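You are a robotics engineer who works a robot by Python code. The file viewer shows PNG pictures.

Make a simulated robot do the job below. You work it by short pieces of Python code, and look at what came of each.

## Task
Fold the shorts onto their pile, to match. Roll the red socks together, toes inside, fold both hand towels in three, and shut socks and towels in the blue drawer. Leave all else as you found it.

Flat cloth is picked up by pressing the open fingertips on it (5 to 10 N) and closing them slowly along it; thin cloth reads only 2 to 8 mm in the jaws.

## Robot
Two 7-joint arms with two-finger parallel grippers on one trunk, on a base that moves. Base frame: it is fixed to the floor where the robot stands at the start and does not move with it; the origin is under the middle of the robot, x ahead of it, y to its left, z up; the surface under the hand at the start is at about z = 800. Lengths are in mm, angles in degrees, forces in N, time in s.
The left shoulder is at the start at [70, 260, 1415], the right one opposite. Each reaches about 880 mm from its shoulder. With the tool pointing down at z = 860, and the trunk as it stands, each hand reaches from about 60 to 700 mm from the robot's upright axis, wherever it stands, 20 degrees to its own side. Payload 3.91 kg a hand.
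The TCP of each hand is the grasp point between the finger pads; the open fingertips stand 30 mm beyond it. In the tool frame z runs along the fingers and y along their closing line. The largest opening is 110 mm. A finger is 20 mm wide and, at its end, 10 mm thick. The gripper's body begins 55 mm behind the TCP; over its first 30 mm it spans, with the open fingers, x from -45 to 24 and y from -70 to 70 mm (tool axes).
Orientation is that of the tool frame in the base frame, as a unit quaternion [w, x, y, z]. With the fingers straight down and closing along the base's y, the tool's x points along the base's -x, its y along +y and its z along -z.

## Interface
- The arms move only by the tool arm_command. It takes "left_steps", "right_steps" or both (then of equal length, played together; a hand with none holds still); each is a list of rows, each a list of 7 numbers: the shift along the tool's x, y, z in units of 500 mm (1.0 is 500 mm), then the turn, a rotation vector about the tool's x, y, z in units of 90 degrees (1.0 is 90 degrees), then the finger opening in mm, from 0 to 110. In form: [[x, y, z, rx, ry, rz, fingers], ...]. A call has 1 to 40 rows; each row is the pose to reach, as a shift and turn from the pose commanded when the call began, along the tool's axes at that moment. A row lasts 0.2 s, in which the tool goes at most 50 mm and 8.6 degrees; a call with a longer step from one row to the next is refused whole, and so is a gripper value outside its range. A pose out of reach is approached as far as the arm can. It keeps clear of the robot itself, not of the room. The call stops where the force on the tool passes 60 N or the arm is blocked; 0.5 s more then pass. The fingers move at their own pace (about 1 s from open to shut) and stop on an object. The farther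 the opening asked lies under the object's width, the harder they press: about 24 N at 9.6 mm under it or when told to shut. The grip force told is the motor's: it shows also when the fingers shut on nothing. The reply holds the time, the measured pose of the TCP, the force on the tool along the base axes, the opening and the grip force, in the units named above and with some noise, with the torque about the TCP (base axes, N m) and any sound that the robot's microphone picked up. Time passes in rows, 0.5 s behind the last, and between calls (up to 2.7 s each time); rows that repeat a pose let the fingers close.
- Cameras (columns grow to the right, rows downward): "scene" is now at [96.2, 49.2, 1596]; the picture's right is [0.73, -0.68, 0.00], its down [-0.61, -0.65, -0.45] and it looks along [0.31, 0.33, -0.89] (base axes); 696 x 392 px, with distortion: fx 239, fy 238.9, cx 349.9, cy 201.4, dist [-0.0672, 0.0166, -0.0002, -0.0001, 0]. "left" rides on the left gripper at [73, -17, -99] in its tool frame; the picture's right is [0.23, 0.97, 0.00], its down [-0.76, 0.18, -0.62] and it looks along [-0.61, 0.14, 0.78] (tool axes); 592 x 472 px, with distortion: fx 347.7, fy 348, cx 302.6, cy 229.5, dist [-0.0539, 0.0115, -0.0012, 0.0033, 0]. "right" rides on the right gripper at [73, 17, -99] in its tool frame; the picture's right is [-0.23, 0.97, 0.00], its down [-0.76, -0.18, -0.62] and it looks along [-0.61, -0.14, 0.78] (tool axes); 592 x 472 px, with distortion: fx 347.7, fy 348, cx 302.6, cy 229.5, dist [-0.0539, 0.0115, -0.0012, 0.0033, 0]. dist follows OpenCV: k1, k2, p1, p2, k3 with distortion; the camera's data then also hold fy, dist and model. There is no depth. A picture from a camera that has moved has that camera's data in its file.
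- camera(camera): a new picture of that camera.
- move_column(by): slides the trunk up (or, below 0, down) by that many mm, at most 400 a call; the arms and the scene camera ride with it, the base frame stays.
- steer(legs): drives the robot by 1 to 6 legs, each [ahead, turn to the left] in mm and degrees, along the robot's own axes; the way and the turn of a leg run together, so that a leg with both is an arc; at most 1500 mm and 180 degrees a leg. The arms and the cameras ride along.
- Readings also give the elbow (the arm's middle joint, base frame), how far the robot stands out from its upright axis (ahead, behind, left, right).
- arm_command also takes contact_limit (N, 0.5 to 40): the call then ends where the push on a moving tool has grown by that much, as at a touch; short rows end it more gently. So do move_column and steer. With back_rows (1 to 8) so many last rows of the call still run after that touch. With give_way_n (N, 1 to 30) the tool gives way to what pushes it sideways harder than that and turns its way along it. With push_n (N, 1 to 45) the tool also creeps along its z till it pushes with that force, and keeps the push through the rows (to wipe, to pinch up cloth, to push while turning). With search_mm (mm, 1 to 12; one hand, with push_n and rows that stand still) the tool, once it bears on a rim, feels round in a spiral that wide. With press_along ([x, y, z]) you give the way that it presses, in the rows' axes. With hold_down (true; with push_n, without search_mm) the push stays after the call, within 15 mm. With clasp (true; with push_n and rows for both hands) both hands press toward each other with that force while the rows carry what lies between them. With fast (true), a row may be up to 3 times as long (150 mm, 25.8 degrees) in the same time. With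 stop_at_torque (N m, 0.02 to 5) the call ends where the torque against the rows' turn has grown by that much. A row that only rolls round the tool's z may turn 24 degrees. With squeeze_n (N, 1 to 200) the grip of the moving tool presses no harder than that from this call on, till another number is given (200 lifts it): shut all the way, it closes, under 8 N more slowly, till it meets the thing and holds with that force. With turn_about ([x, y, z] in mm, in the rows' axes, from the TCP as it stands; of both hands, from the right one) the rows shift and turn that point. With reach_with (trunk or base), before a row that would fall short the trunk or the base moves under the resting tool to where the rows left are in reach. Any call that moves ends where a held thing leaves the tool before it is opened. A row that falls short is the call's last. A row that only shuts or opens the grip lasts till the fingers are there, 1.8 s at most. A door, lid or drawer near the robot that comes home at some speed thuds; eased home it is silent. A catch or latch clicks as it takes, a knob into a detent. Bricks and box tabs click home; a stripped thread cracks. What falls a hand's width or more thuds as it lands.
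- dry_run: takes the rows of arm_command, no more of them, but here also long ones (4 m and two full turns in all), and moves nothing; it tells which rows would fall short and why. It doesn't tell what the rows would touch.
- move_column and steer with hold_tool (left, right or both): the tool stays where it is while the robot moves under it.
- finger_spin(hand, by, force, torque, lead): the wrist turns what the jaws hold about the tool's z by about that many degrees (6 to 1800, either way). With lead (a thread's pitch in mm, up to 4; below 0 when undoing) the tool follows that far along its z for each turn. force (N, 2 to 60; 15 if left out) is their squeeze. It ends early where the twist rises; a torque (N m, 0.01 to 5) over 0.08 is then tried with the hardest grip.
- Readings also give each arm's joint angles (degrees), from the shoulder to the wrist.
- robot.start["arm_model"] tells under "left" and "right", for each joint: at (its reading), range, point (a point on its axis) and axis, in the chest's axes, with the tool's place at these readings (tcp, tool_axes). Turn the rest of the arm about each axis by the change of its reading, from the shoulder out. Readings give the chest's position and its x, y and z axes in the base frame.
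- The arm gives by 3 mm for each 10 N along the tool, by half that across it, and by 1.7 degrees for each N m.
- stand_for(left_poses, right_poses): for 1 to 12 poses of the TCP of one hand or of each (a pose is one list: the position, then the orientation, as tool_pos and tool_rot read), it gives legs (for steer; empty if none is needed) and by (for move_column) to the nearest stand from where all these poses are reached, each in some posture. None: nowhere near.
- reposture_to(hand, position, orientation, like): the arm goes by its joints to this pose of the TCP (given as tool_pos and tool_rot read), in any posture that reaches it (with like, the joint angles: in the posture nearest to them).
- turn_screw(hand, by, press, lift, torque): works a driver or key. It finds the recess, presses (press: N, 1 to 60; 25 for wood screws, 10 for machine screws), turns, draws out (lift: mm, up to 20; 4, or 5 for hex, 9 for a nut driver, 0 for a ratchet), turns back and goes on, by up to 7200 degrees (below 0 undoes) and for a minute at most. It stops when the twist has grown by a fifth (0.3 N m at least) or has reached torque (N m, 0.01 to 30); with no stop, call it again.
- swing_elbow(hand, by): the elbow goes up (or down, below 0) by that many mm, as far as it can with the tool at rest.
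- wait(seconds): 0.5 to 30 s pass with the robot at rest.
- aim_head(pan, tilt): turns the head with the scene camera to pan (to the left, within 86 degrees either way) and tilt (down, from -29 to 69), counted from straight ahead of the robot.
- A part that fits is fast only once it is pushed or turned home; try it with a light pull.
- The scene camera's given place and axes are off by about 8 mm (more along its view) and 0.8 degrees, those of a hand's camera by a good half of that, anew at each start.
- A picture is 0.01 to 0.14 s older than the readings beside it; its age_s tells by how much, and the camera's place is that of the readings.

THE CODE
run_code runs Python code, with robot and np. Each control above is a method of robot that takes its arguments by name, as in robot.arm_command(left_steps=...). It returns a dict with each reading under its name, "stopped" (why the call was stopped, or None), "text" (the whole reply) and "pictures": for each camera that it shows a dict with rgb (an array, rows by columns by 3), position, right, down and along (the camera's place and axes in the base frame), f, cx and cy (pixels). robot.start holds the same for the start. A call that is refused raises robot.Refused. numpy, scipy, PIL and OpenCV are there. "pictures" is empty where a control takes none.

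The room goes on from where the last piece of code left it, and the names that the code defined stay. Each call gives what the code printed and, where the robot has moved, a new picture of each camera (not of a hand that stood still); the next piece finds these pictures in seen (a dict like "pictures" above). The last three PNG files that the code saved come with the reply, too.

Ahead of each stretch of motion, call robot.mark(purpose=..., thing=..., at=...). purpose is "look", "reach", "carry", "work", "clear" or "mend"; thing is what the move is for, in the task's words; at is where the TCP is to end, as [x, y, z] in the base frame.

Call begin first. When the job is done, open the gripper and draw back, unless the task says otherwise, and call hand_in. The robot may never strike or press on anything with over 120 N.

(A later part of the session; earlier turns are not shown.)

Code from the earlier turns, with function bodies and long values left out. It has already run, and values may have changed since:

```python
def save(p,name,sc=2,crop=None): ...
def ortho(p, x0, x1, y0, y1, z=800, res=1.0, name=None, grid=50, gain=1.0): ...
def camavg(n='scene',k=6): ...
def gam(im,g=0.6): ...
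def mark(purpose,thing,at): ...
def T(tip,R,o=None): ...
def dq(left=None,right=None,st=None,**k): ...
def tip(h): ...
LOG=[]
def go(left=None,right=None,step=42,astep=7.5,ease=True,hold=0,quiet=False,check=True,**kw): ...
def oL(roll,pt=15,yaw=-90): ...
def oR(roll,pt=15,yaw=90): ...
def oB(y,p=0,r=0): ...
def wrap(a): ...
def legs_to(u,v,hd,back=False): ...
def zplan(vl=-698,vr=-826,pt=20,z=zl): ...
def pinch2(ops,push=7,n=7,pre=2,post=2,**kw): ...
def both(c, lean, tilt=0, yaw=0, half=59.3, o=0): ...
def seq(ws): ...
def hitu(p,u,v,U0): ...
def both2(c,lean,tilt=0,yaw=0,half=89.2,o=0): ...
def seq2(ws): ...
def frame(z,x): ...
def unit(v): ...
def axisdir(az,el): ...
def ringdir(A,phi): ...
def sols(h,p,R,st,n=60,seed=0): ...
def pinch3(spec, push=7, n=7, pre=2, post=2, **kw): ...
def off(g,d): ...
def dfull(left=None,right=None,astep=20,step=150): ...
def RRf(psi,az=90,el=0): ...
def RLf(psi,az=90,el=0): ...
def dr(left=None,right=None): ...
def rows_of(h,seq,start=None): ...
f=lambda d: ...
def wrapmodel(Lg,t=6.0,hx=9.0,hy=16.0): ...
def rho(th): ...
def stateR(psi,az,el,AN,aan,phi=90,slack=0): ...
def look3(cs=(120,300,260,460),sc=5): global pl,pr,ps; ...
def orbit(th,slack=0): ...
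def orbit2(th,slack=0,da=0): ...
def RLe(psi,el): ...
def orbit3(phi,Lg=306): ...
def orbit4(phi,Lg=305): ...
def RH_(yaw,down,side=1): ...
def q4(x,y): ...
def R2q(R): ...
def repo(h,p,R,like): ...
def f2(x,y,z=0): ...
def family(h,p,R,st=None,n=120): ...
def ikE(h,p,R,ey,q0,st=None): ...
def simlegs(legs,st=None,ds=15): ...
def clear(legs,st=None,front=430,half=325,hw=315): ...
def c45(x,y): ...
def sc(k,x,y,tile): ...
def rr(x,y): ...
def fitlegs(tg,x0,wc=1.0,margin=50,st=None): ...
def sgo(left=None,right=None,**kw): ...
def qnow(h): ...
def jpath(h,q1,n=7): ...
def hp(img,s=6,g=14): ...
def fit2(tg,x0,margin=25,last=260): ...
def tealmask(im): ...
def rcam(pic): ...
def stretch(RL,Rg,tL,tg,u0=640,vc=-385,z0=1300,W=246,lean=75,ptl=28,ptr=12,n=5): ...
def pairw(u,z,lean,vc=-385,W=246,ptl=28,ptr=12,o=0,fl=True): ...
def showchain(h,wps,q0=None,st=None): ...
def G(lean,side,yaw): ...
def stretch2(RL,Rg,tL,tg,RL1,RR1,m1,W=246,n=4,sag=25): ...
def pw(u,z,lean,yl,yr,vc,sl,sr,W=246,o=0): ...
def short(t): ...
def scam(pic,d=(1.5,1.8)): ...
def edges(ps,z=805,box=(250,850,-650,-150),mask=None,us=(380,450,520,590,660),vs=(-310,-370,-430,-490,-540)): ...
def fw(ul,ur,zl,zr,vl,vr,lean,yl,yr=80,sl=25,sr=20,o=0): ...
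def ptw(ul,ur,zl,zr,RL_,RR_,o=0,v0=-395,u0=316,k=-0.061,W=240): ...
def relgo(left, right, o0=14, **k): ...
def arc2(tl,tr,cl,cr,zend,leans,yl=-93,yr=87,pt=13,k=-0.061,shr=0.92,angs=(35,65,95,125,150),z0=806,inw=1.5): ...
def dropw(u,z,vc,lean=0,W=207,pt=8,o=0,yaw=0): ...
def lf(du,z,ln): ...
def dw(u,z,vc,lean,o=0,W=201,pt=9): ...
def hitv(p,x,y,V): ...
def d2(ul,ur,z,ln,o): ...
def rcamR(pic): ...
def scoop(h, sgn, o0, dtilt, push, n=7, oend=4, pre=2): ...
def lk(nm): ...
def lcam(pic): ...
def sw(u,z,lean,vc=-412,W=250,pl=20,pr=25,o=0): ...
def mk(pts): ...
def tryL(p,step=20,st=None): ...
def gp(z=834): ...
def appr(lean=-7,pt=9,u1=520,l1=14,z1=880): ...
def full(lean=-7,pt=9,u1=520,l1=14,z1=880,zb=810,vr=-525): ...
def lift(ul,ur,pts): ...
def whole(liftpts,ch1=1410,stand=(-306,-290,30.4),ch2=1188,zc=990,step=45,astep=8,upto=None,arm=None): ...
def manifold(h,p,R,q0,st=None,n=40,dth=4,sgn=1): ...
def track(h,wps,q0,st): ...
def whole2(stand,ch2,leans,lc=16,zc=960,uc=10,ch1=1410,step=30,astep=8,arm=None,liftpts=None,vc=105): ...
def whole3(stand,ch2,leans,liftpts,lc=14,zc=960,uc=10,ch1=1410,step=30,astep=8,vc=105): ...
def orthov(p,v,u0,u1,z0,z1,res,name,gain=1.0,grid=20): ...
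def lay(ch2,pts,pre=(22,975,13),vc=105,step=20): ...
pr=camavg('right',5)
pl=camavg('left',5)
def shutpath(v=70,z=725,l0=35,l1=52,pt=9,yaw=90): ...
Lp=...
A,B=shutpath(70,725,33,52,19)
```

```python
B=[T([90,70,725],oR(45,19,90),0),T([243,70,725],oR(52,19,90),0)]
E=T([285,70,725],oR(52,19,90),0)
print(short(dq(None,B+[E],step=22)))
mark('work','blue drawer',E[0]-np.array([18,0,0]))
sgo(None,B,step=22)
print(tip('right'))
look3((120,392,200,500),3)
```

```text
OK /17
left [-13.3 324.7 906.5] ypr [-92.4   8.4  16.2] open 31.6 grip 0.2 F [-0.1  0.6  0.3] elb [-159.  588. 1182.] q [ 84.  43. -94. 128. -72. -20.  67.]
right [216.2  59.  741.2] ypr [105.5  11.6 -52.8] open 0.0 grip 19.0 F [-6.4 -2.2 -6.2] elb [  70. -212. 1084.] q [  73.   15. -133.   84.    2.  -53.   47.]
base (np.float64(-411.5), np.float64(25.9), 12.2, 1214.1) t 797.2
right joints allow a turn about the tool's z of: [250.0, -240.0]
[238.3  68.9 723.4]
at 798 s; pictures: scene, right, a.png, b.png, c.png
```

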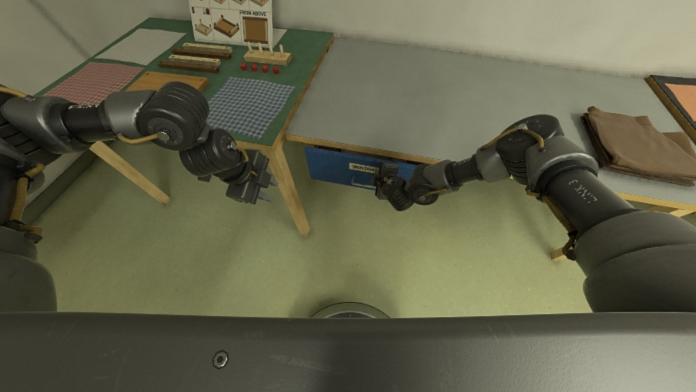

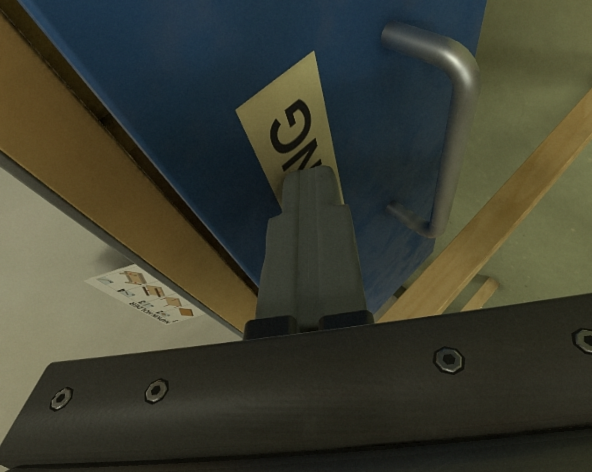

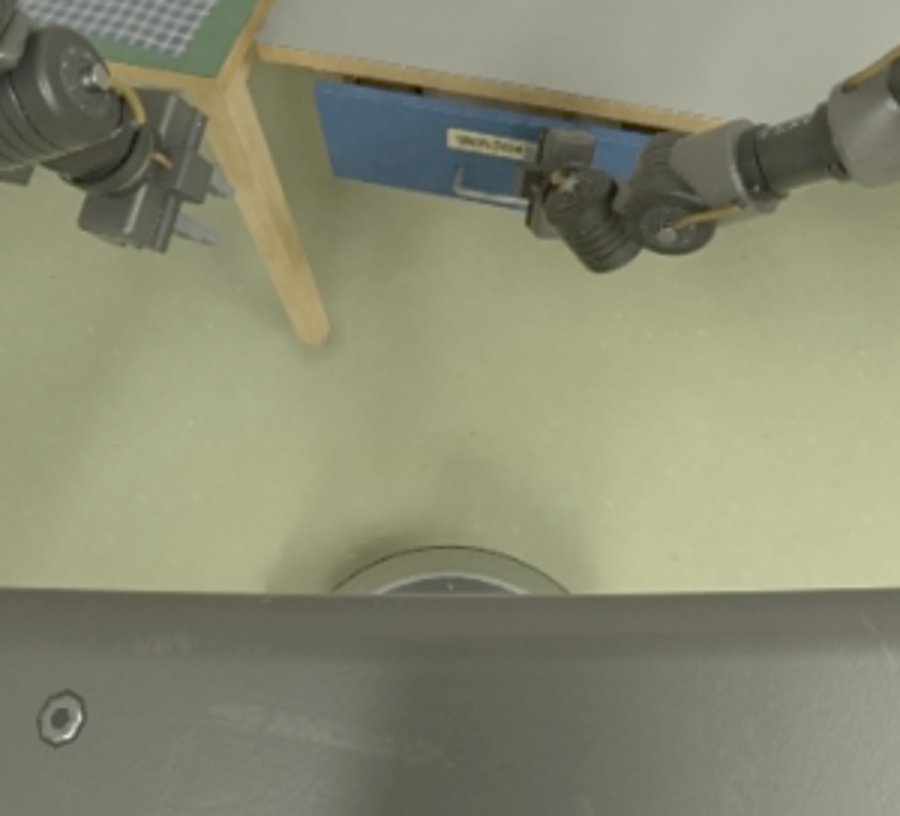

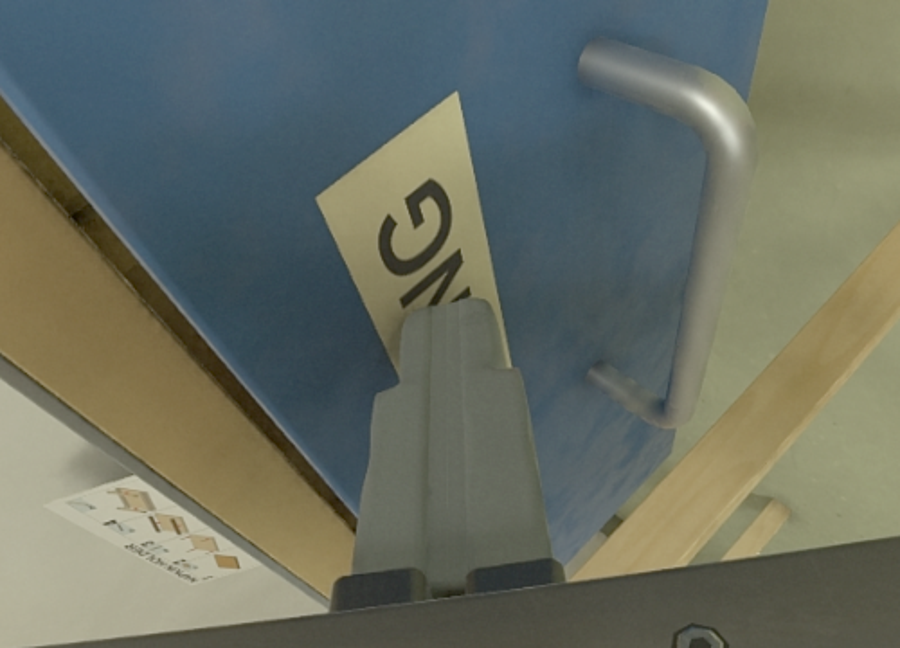

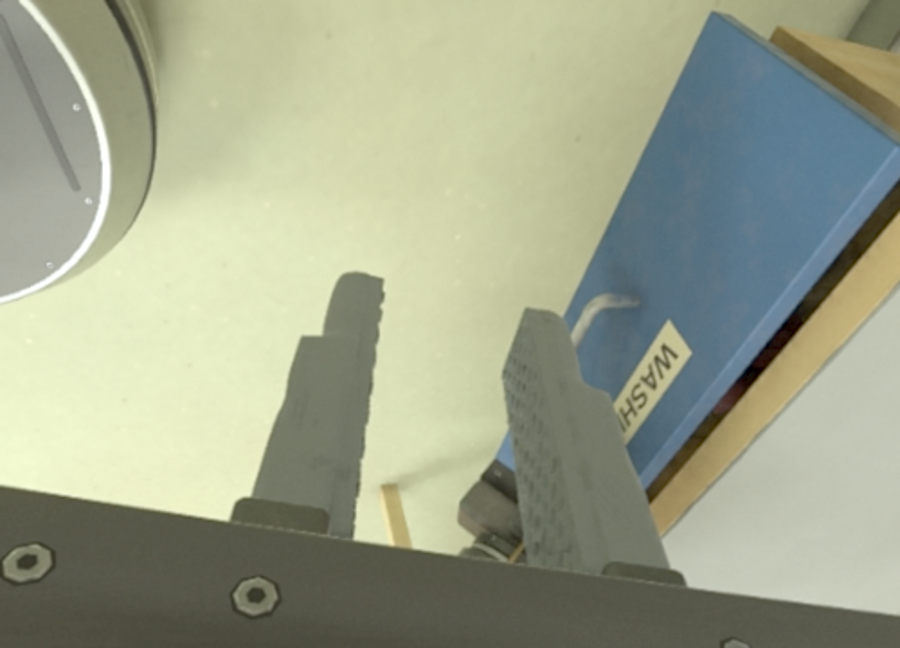

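```python
E=T([288,69,724],oR(52.5,19,90),0)
print(short(dq(None,[E],step=5,ease=False)))
r=go(None,[E],step=5,ease=False,contact_limit=14,check=False)
print(LOG[-1][-700:])
print(tip('right'))
look3((120,392,200,500),3)
```

```text
OK /10
STOPPED: stopped in row 10 (right hand): the force on the tool changed by as much as was asked; the commanded pose now lies on the row's line, as far along as the tool got
left [-13.6 324.8 906.7] ypr [-92.3   8.6  16.3] open 31.6 grip 0.2 F [-0.   0.4  0. ] elb [-158.  587. 1182.] q [ 84.  43. -94. 128. -72. -20.  67.]
right [249.   59.4 740.7] ypr [105.1  11.6 -52.9] open 0.0 grip 18.5 F [-1.5 -1.  -1.1] elb [  62. -225. 1064.] q [  69.   17. -124.   78.    2.  -47.   39.]
base (np.float64(-411.2), np.float64(26.0), 12.2, 1214.8) t 800.5
right joints allow a turn about the tool's z of: [250.0, -240.0]
heard: thud
stopped in row 10 (right hand): the force on the tool changed by as much as was asked; the commanded pose now lies on the row's line, as far along as the tool got
torque: [0.09, 0.12, 0.12]
right_opening: 0.0
right_grasp_force: 18.5
right_joint angles: [68.6, 16.9, -123.7, 77.5, 1.7, -47.3, 38.6]
right_elbow: [145.0, -183.0, 1064.1]
right joints allow a turn about the tool's z of: [250.0, -240.0]
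trunk travel left (down, up): [-725.0, 215.0]
robot x, y, heading: [-388.7, -136.7, 35.2]
stands out: [680.0, 280.0, 560.0, 430.0]
chest position: [-388.3, -138.0, 1214.8]
chest axes: [[0.8161, 0.5779, 0.0009], [-0.5779, 0.8161, 0.0], [-0.0007, -0.0005, 1.0]]
head pan, tilt: [-0.1, 59.9]
heard: thud
stopped in row 10 (right hand): the force on the tool changed by as much as was asked; the commanded pose now lies on the row's line, as far along as the tool got
[271.2  69.2 723. ]
at 801 s; pictures: scene, right, a.png, b.png, c.png
```

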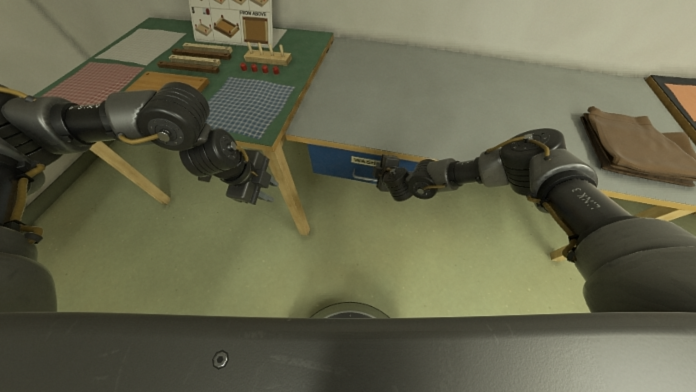

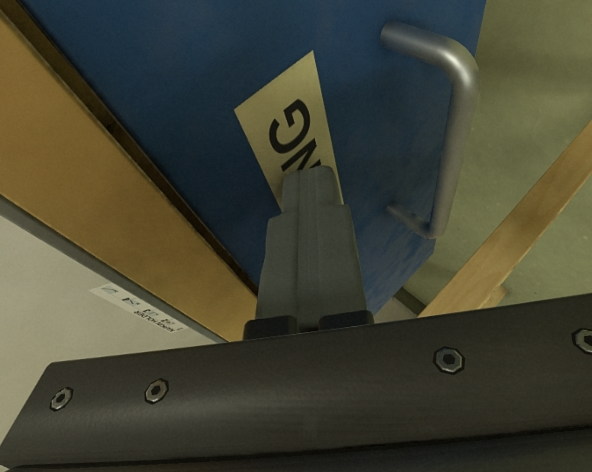

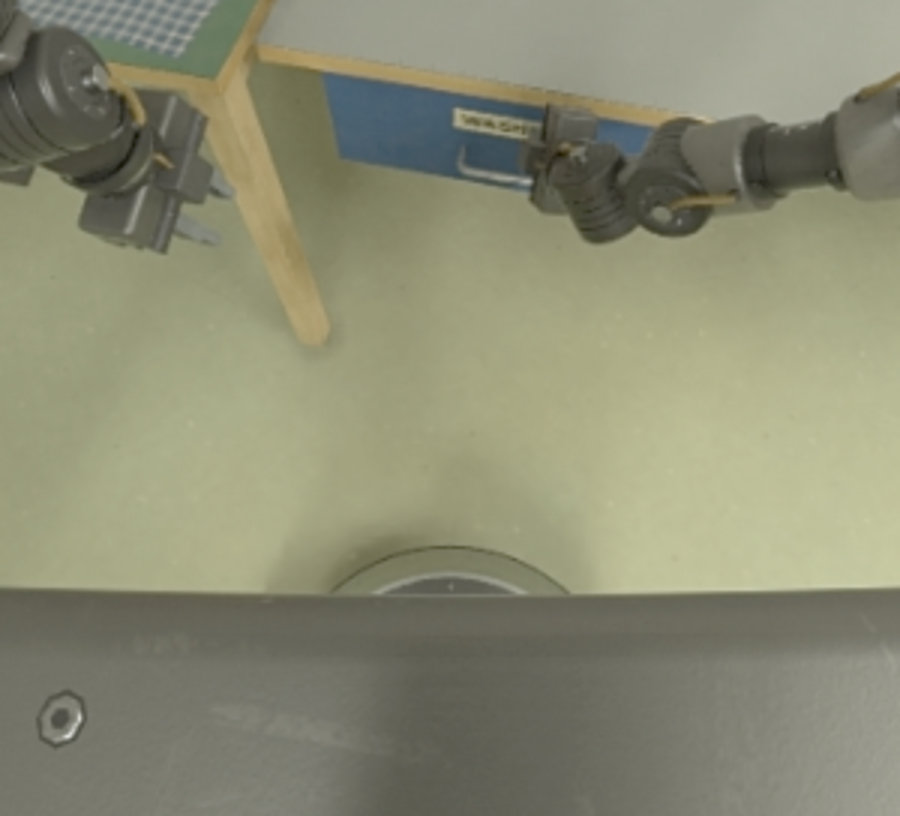

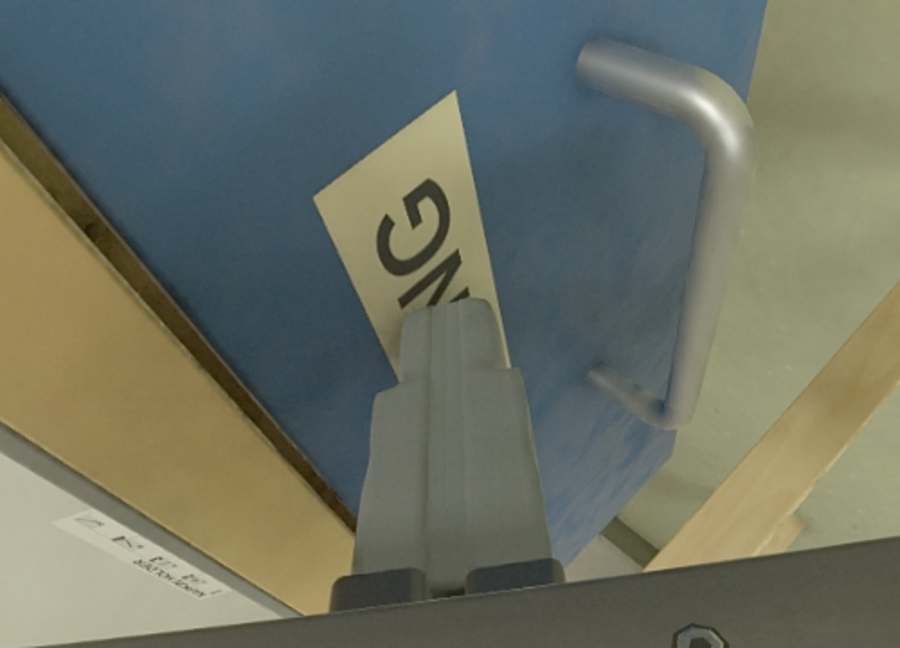

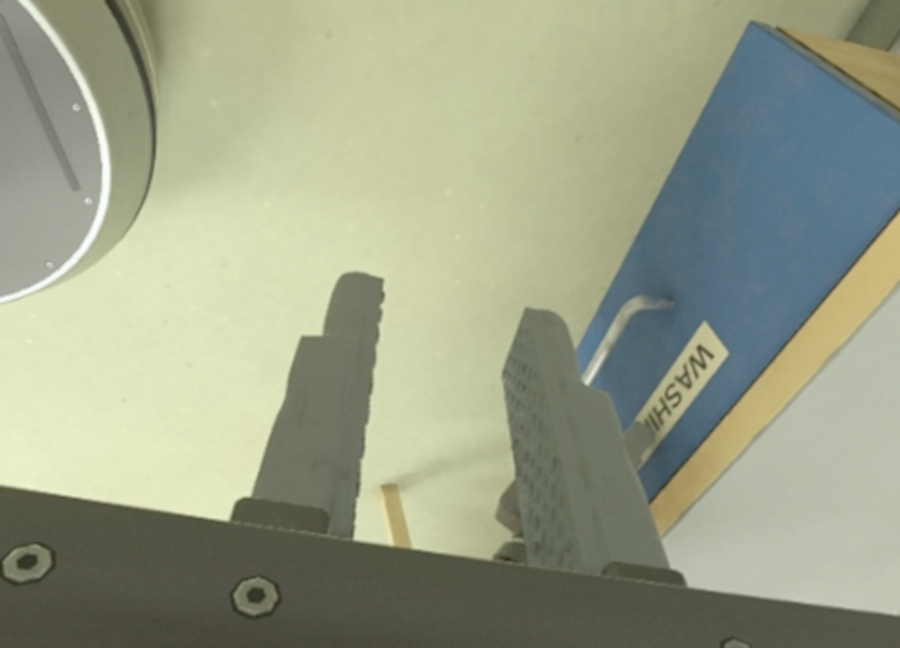

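```python
Rb=[T([205,55,740],oR(50,19,90),10),T([120,-10,815],oR(40,19,90),50),T([70,-70,870],oR(33,19,90),70)]
Lb=[T([-5,320,878],oL(16,9,-90),45),T([-5,320,878],oL(16,9,-90),60),T([-5,320,878],oL(16,9,-90),70)]
print(short(dq(Lb,Rb,step=35)))
mark('clear','blue drawer',Rb[-1][0])
sgo(Lb,Rb,step=35)
ps=camavg('scene',5); save(gam(ps['rgb'],0.7),'a.png',2)
pr=camavg('right',3); pl=camavg('left',3)
save(gam(ps['rgb'],0.6)[90:230,540:696],'b.png',6)
save(gam(ps['rgb'],0.6)[0:240,10:460],'c.png',3)
```

```text
OK /10
left [-12.5 324.7 905.8] ypr [-92.3   8.6  16.2] open 68.7 grip 0.1 F [-0.   0.2  0.2] elb [-159.  587. 1182.] q [ 84.  43. -94. 127. -72. -20.  67.]
right [ 54.7 -79.6 892.3] ypr [101.   15.9 -34.9] open 69.5 grip 0.0 F [ 1.4 -0.1 -0.6] elb [  59. -365. 1173.] q [  84.   40. -111.  140.  -63.  -58.   95.]
base (np.float64(-411.5), np.float64(25.9), 12.2, 1214.9) t 803.0
left joints allow a turn about the tool's z of: [240.0, -100.0]
right joints allow a turn about the tool's z of: [80.0, -270.0]
at 803 s; pictures: scene, right, left, a.png, b.png, c.png
```

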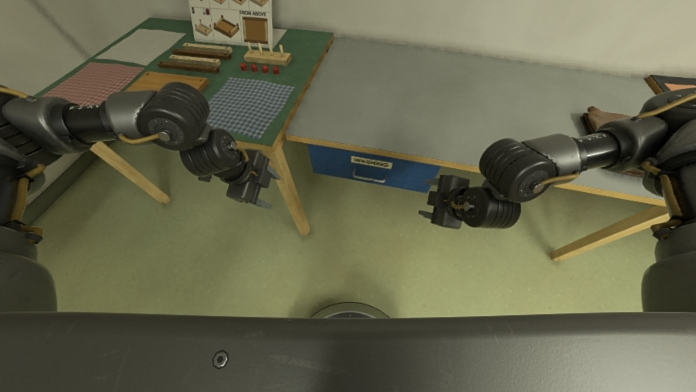

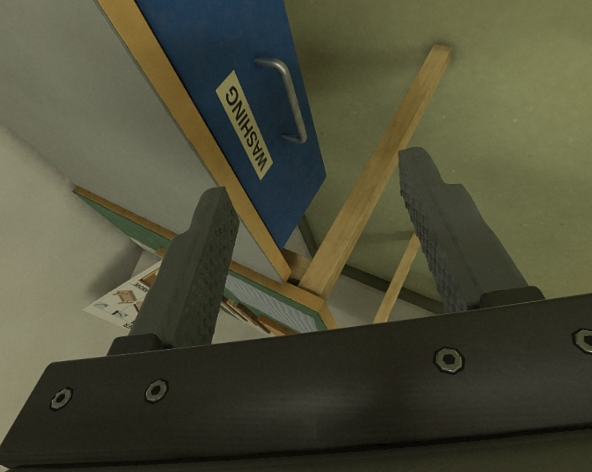

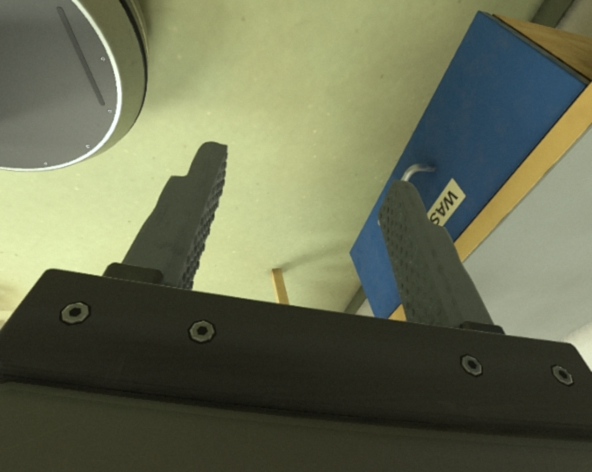

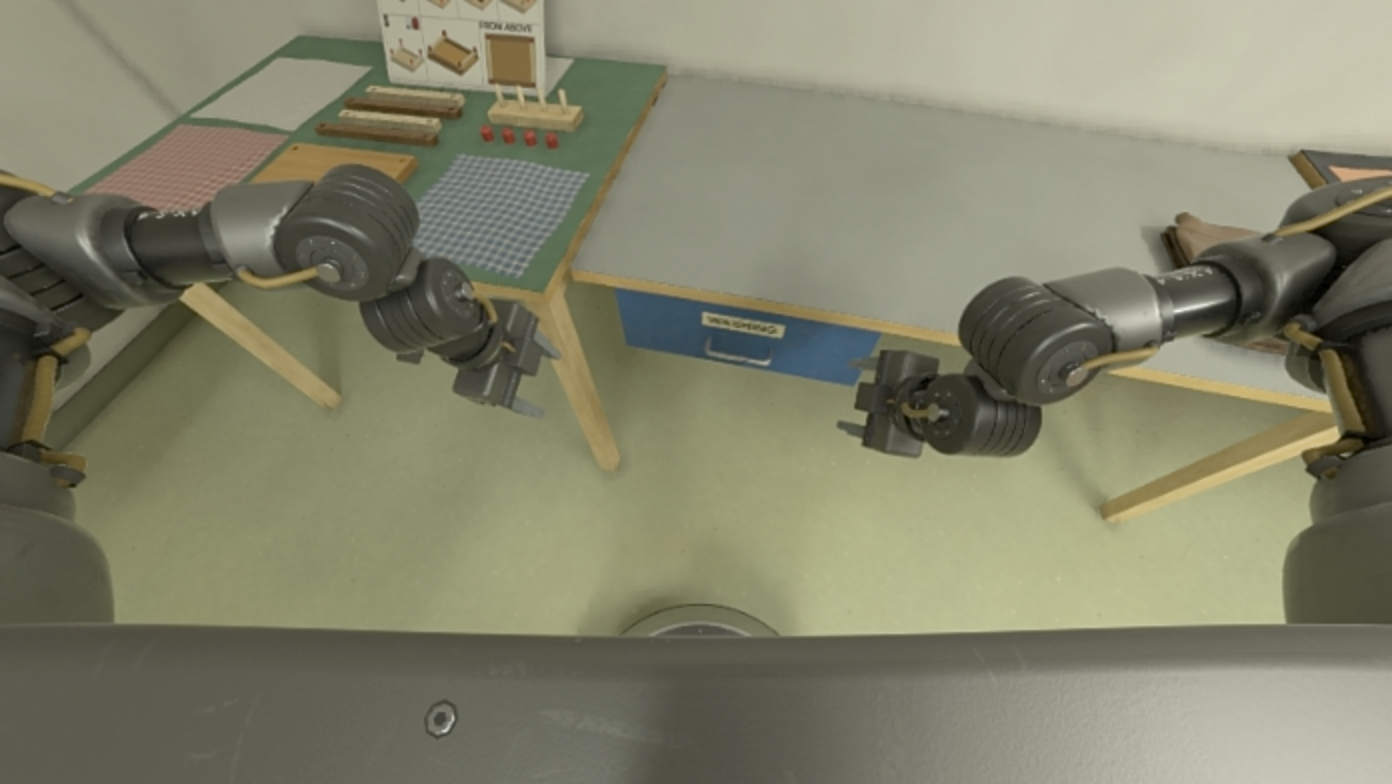

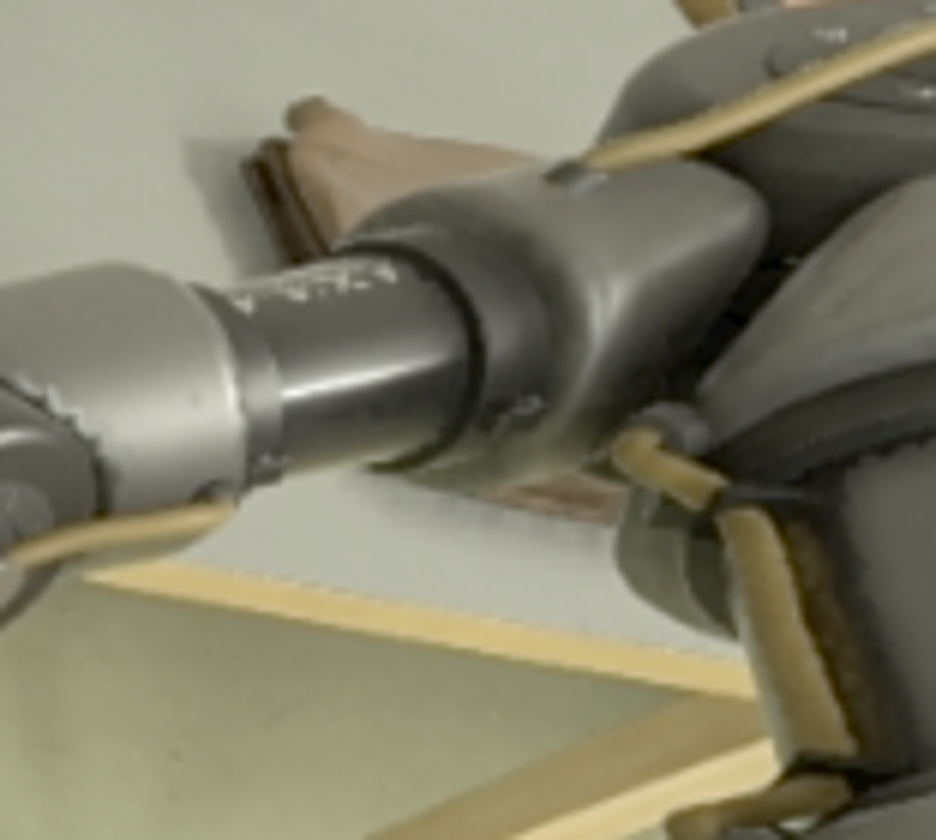

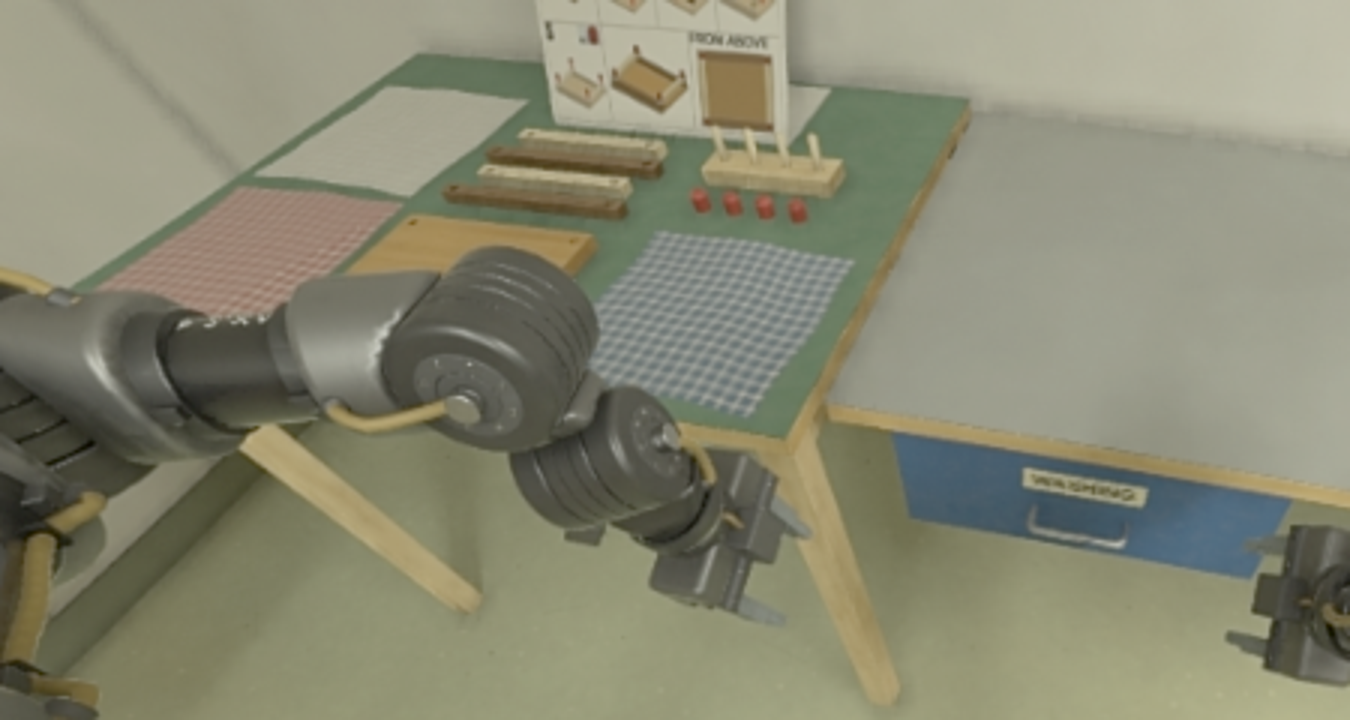

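Request:
hand_in()

```text
Handed in.
```

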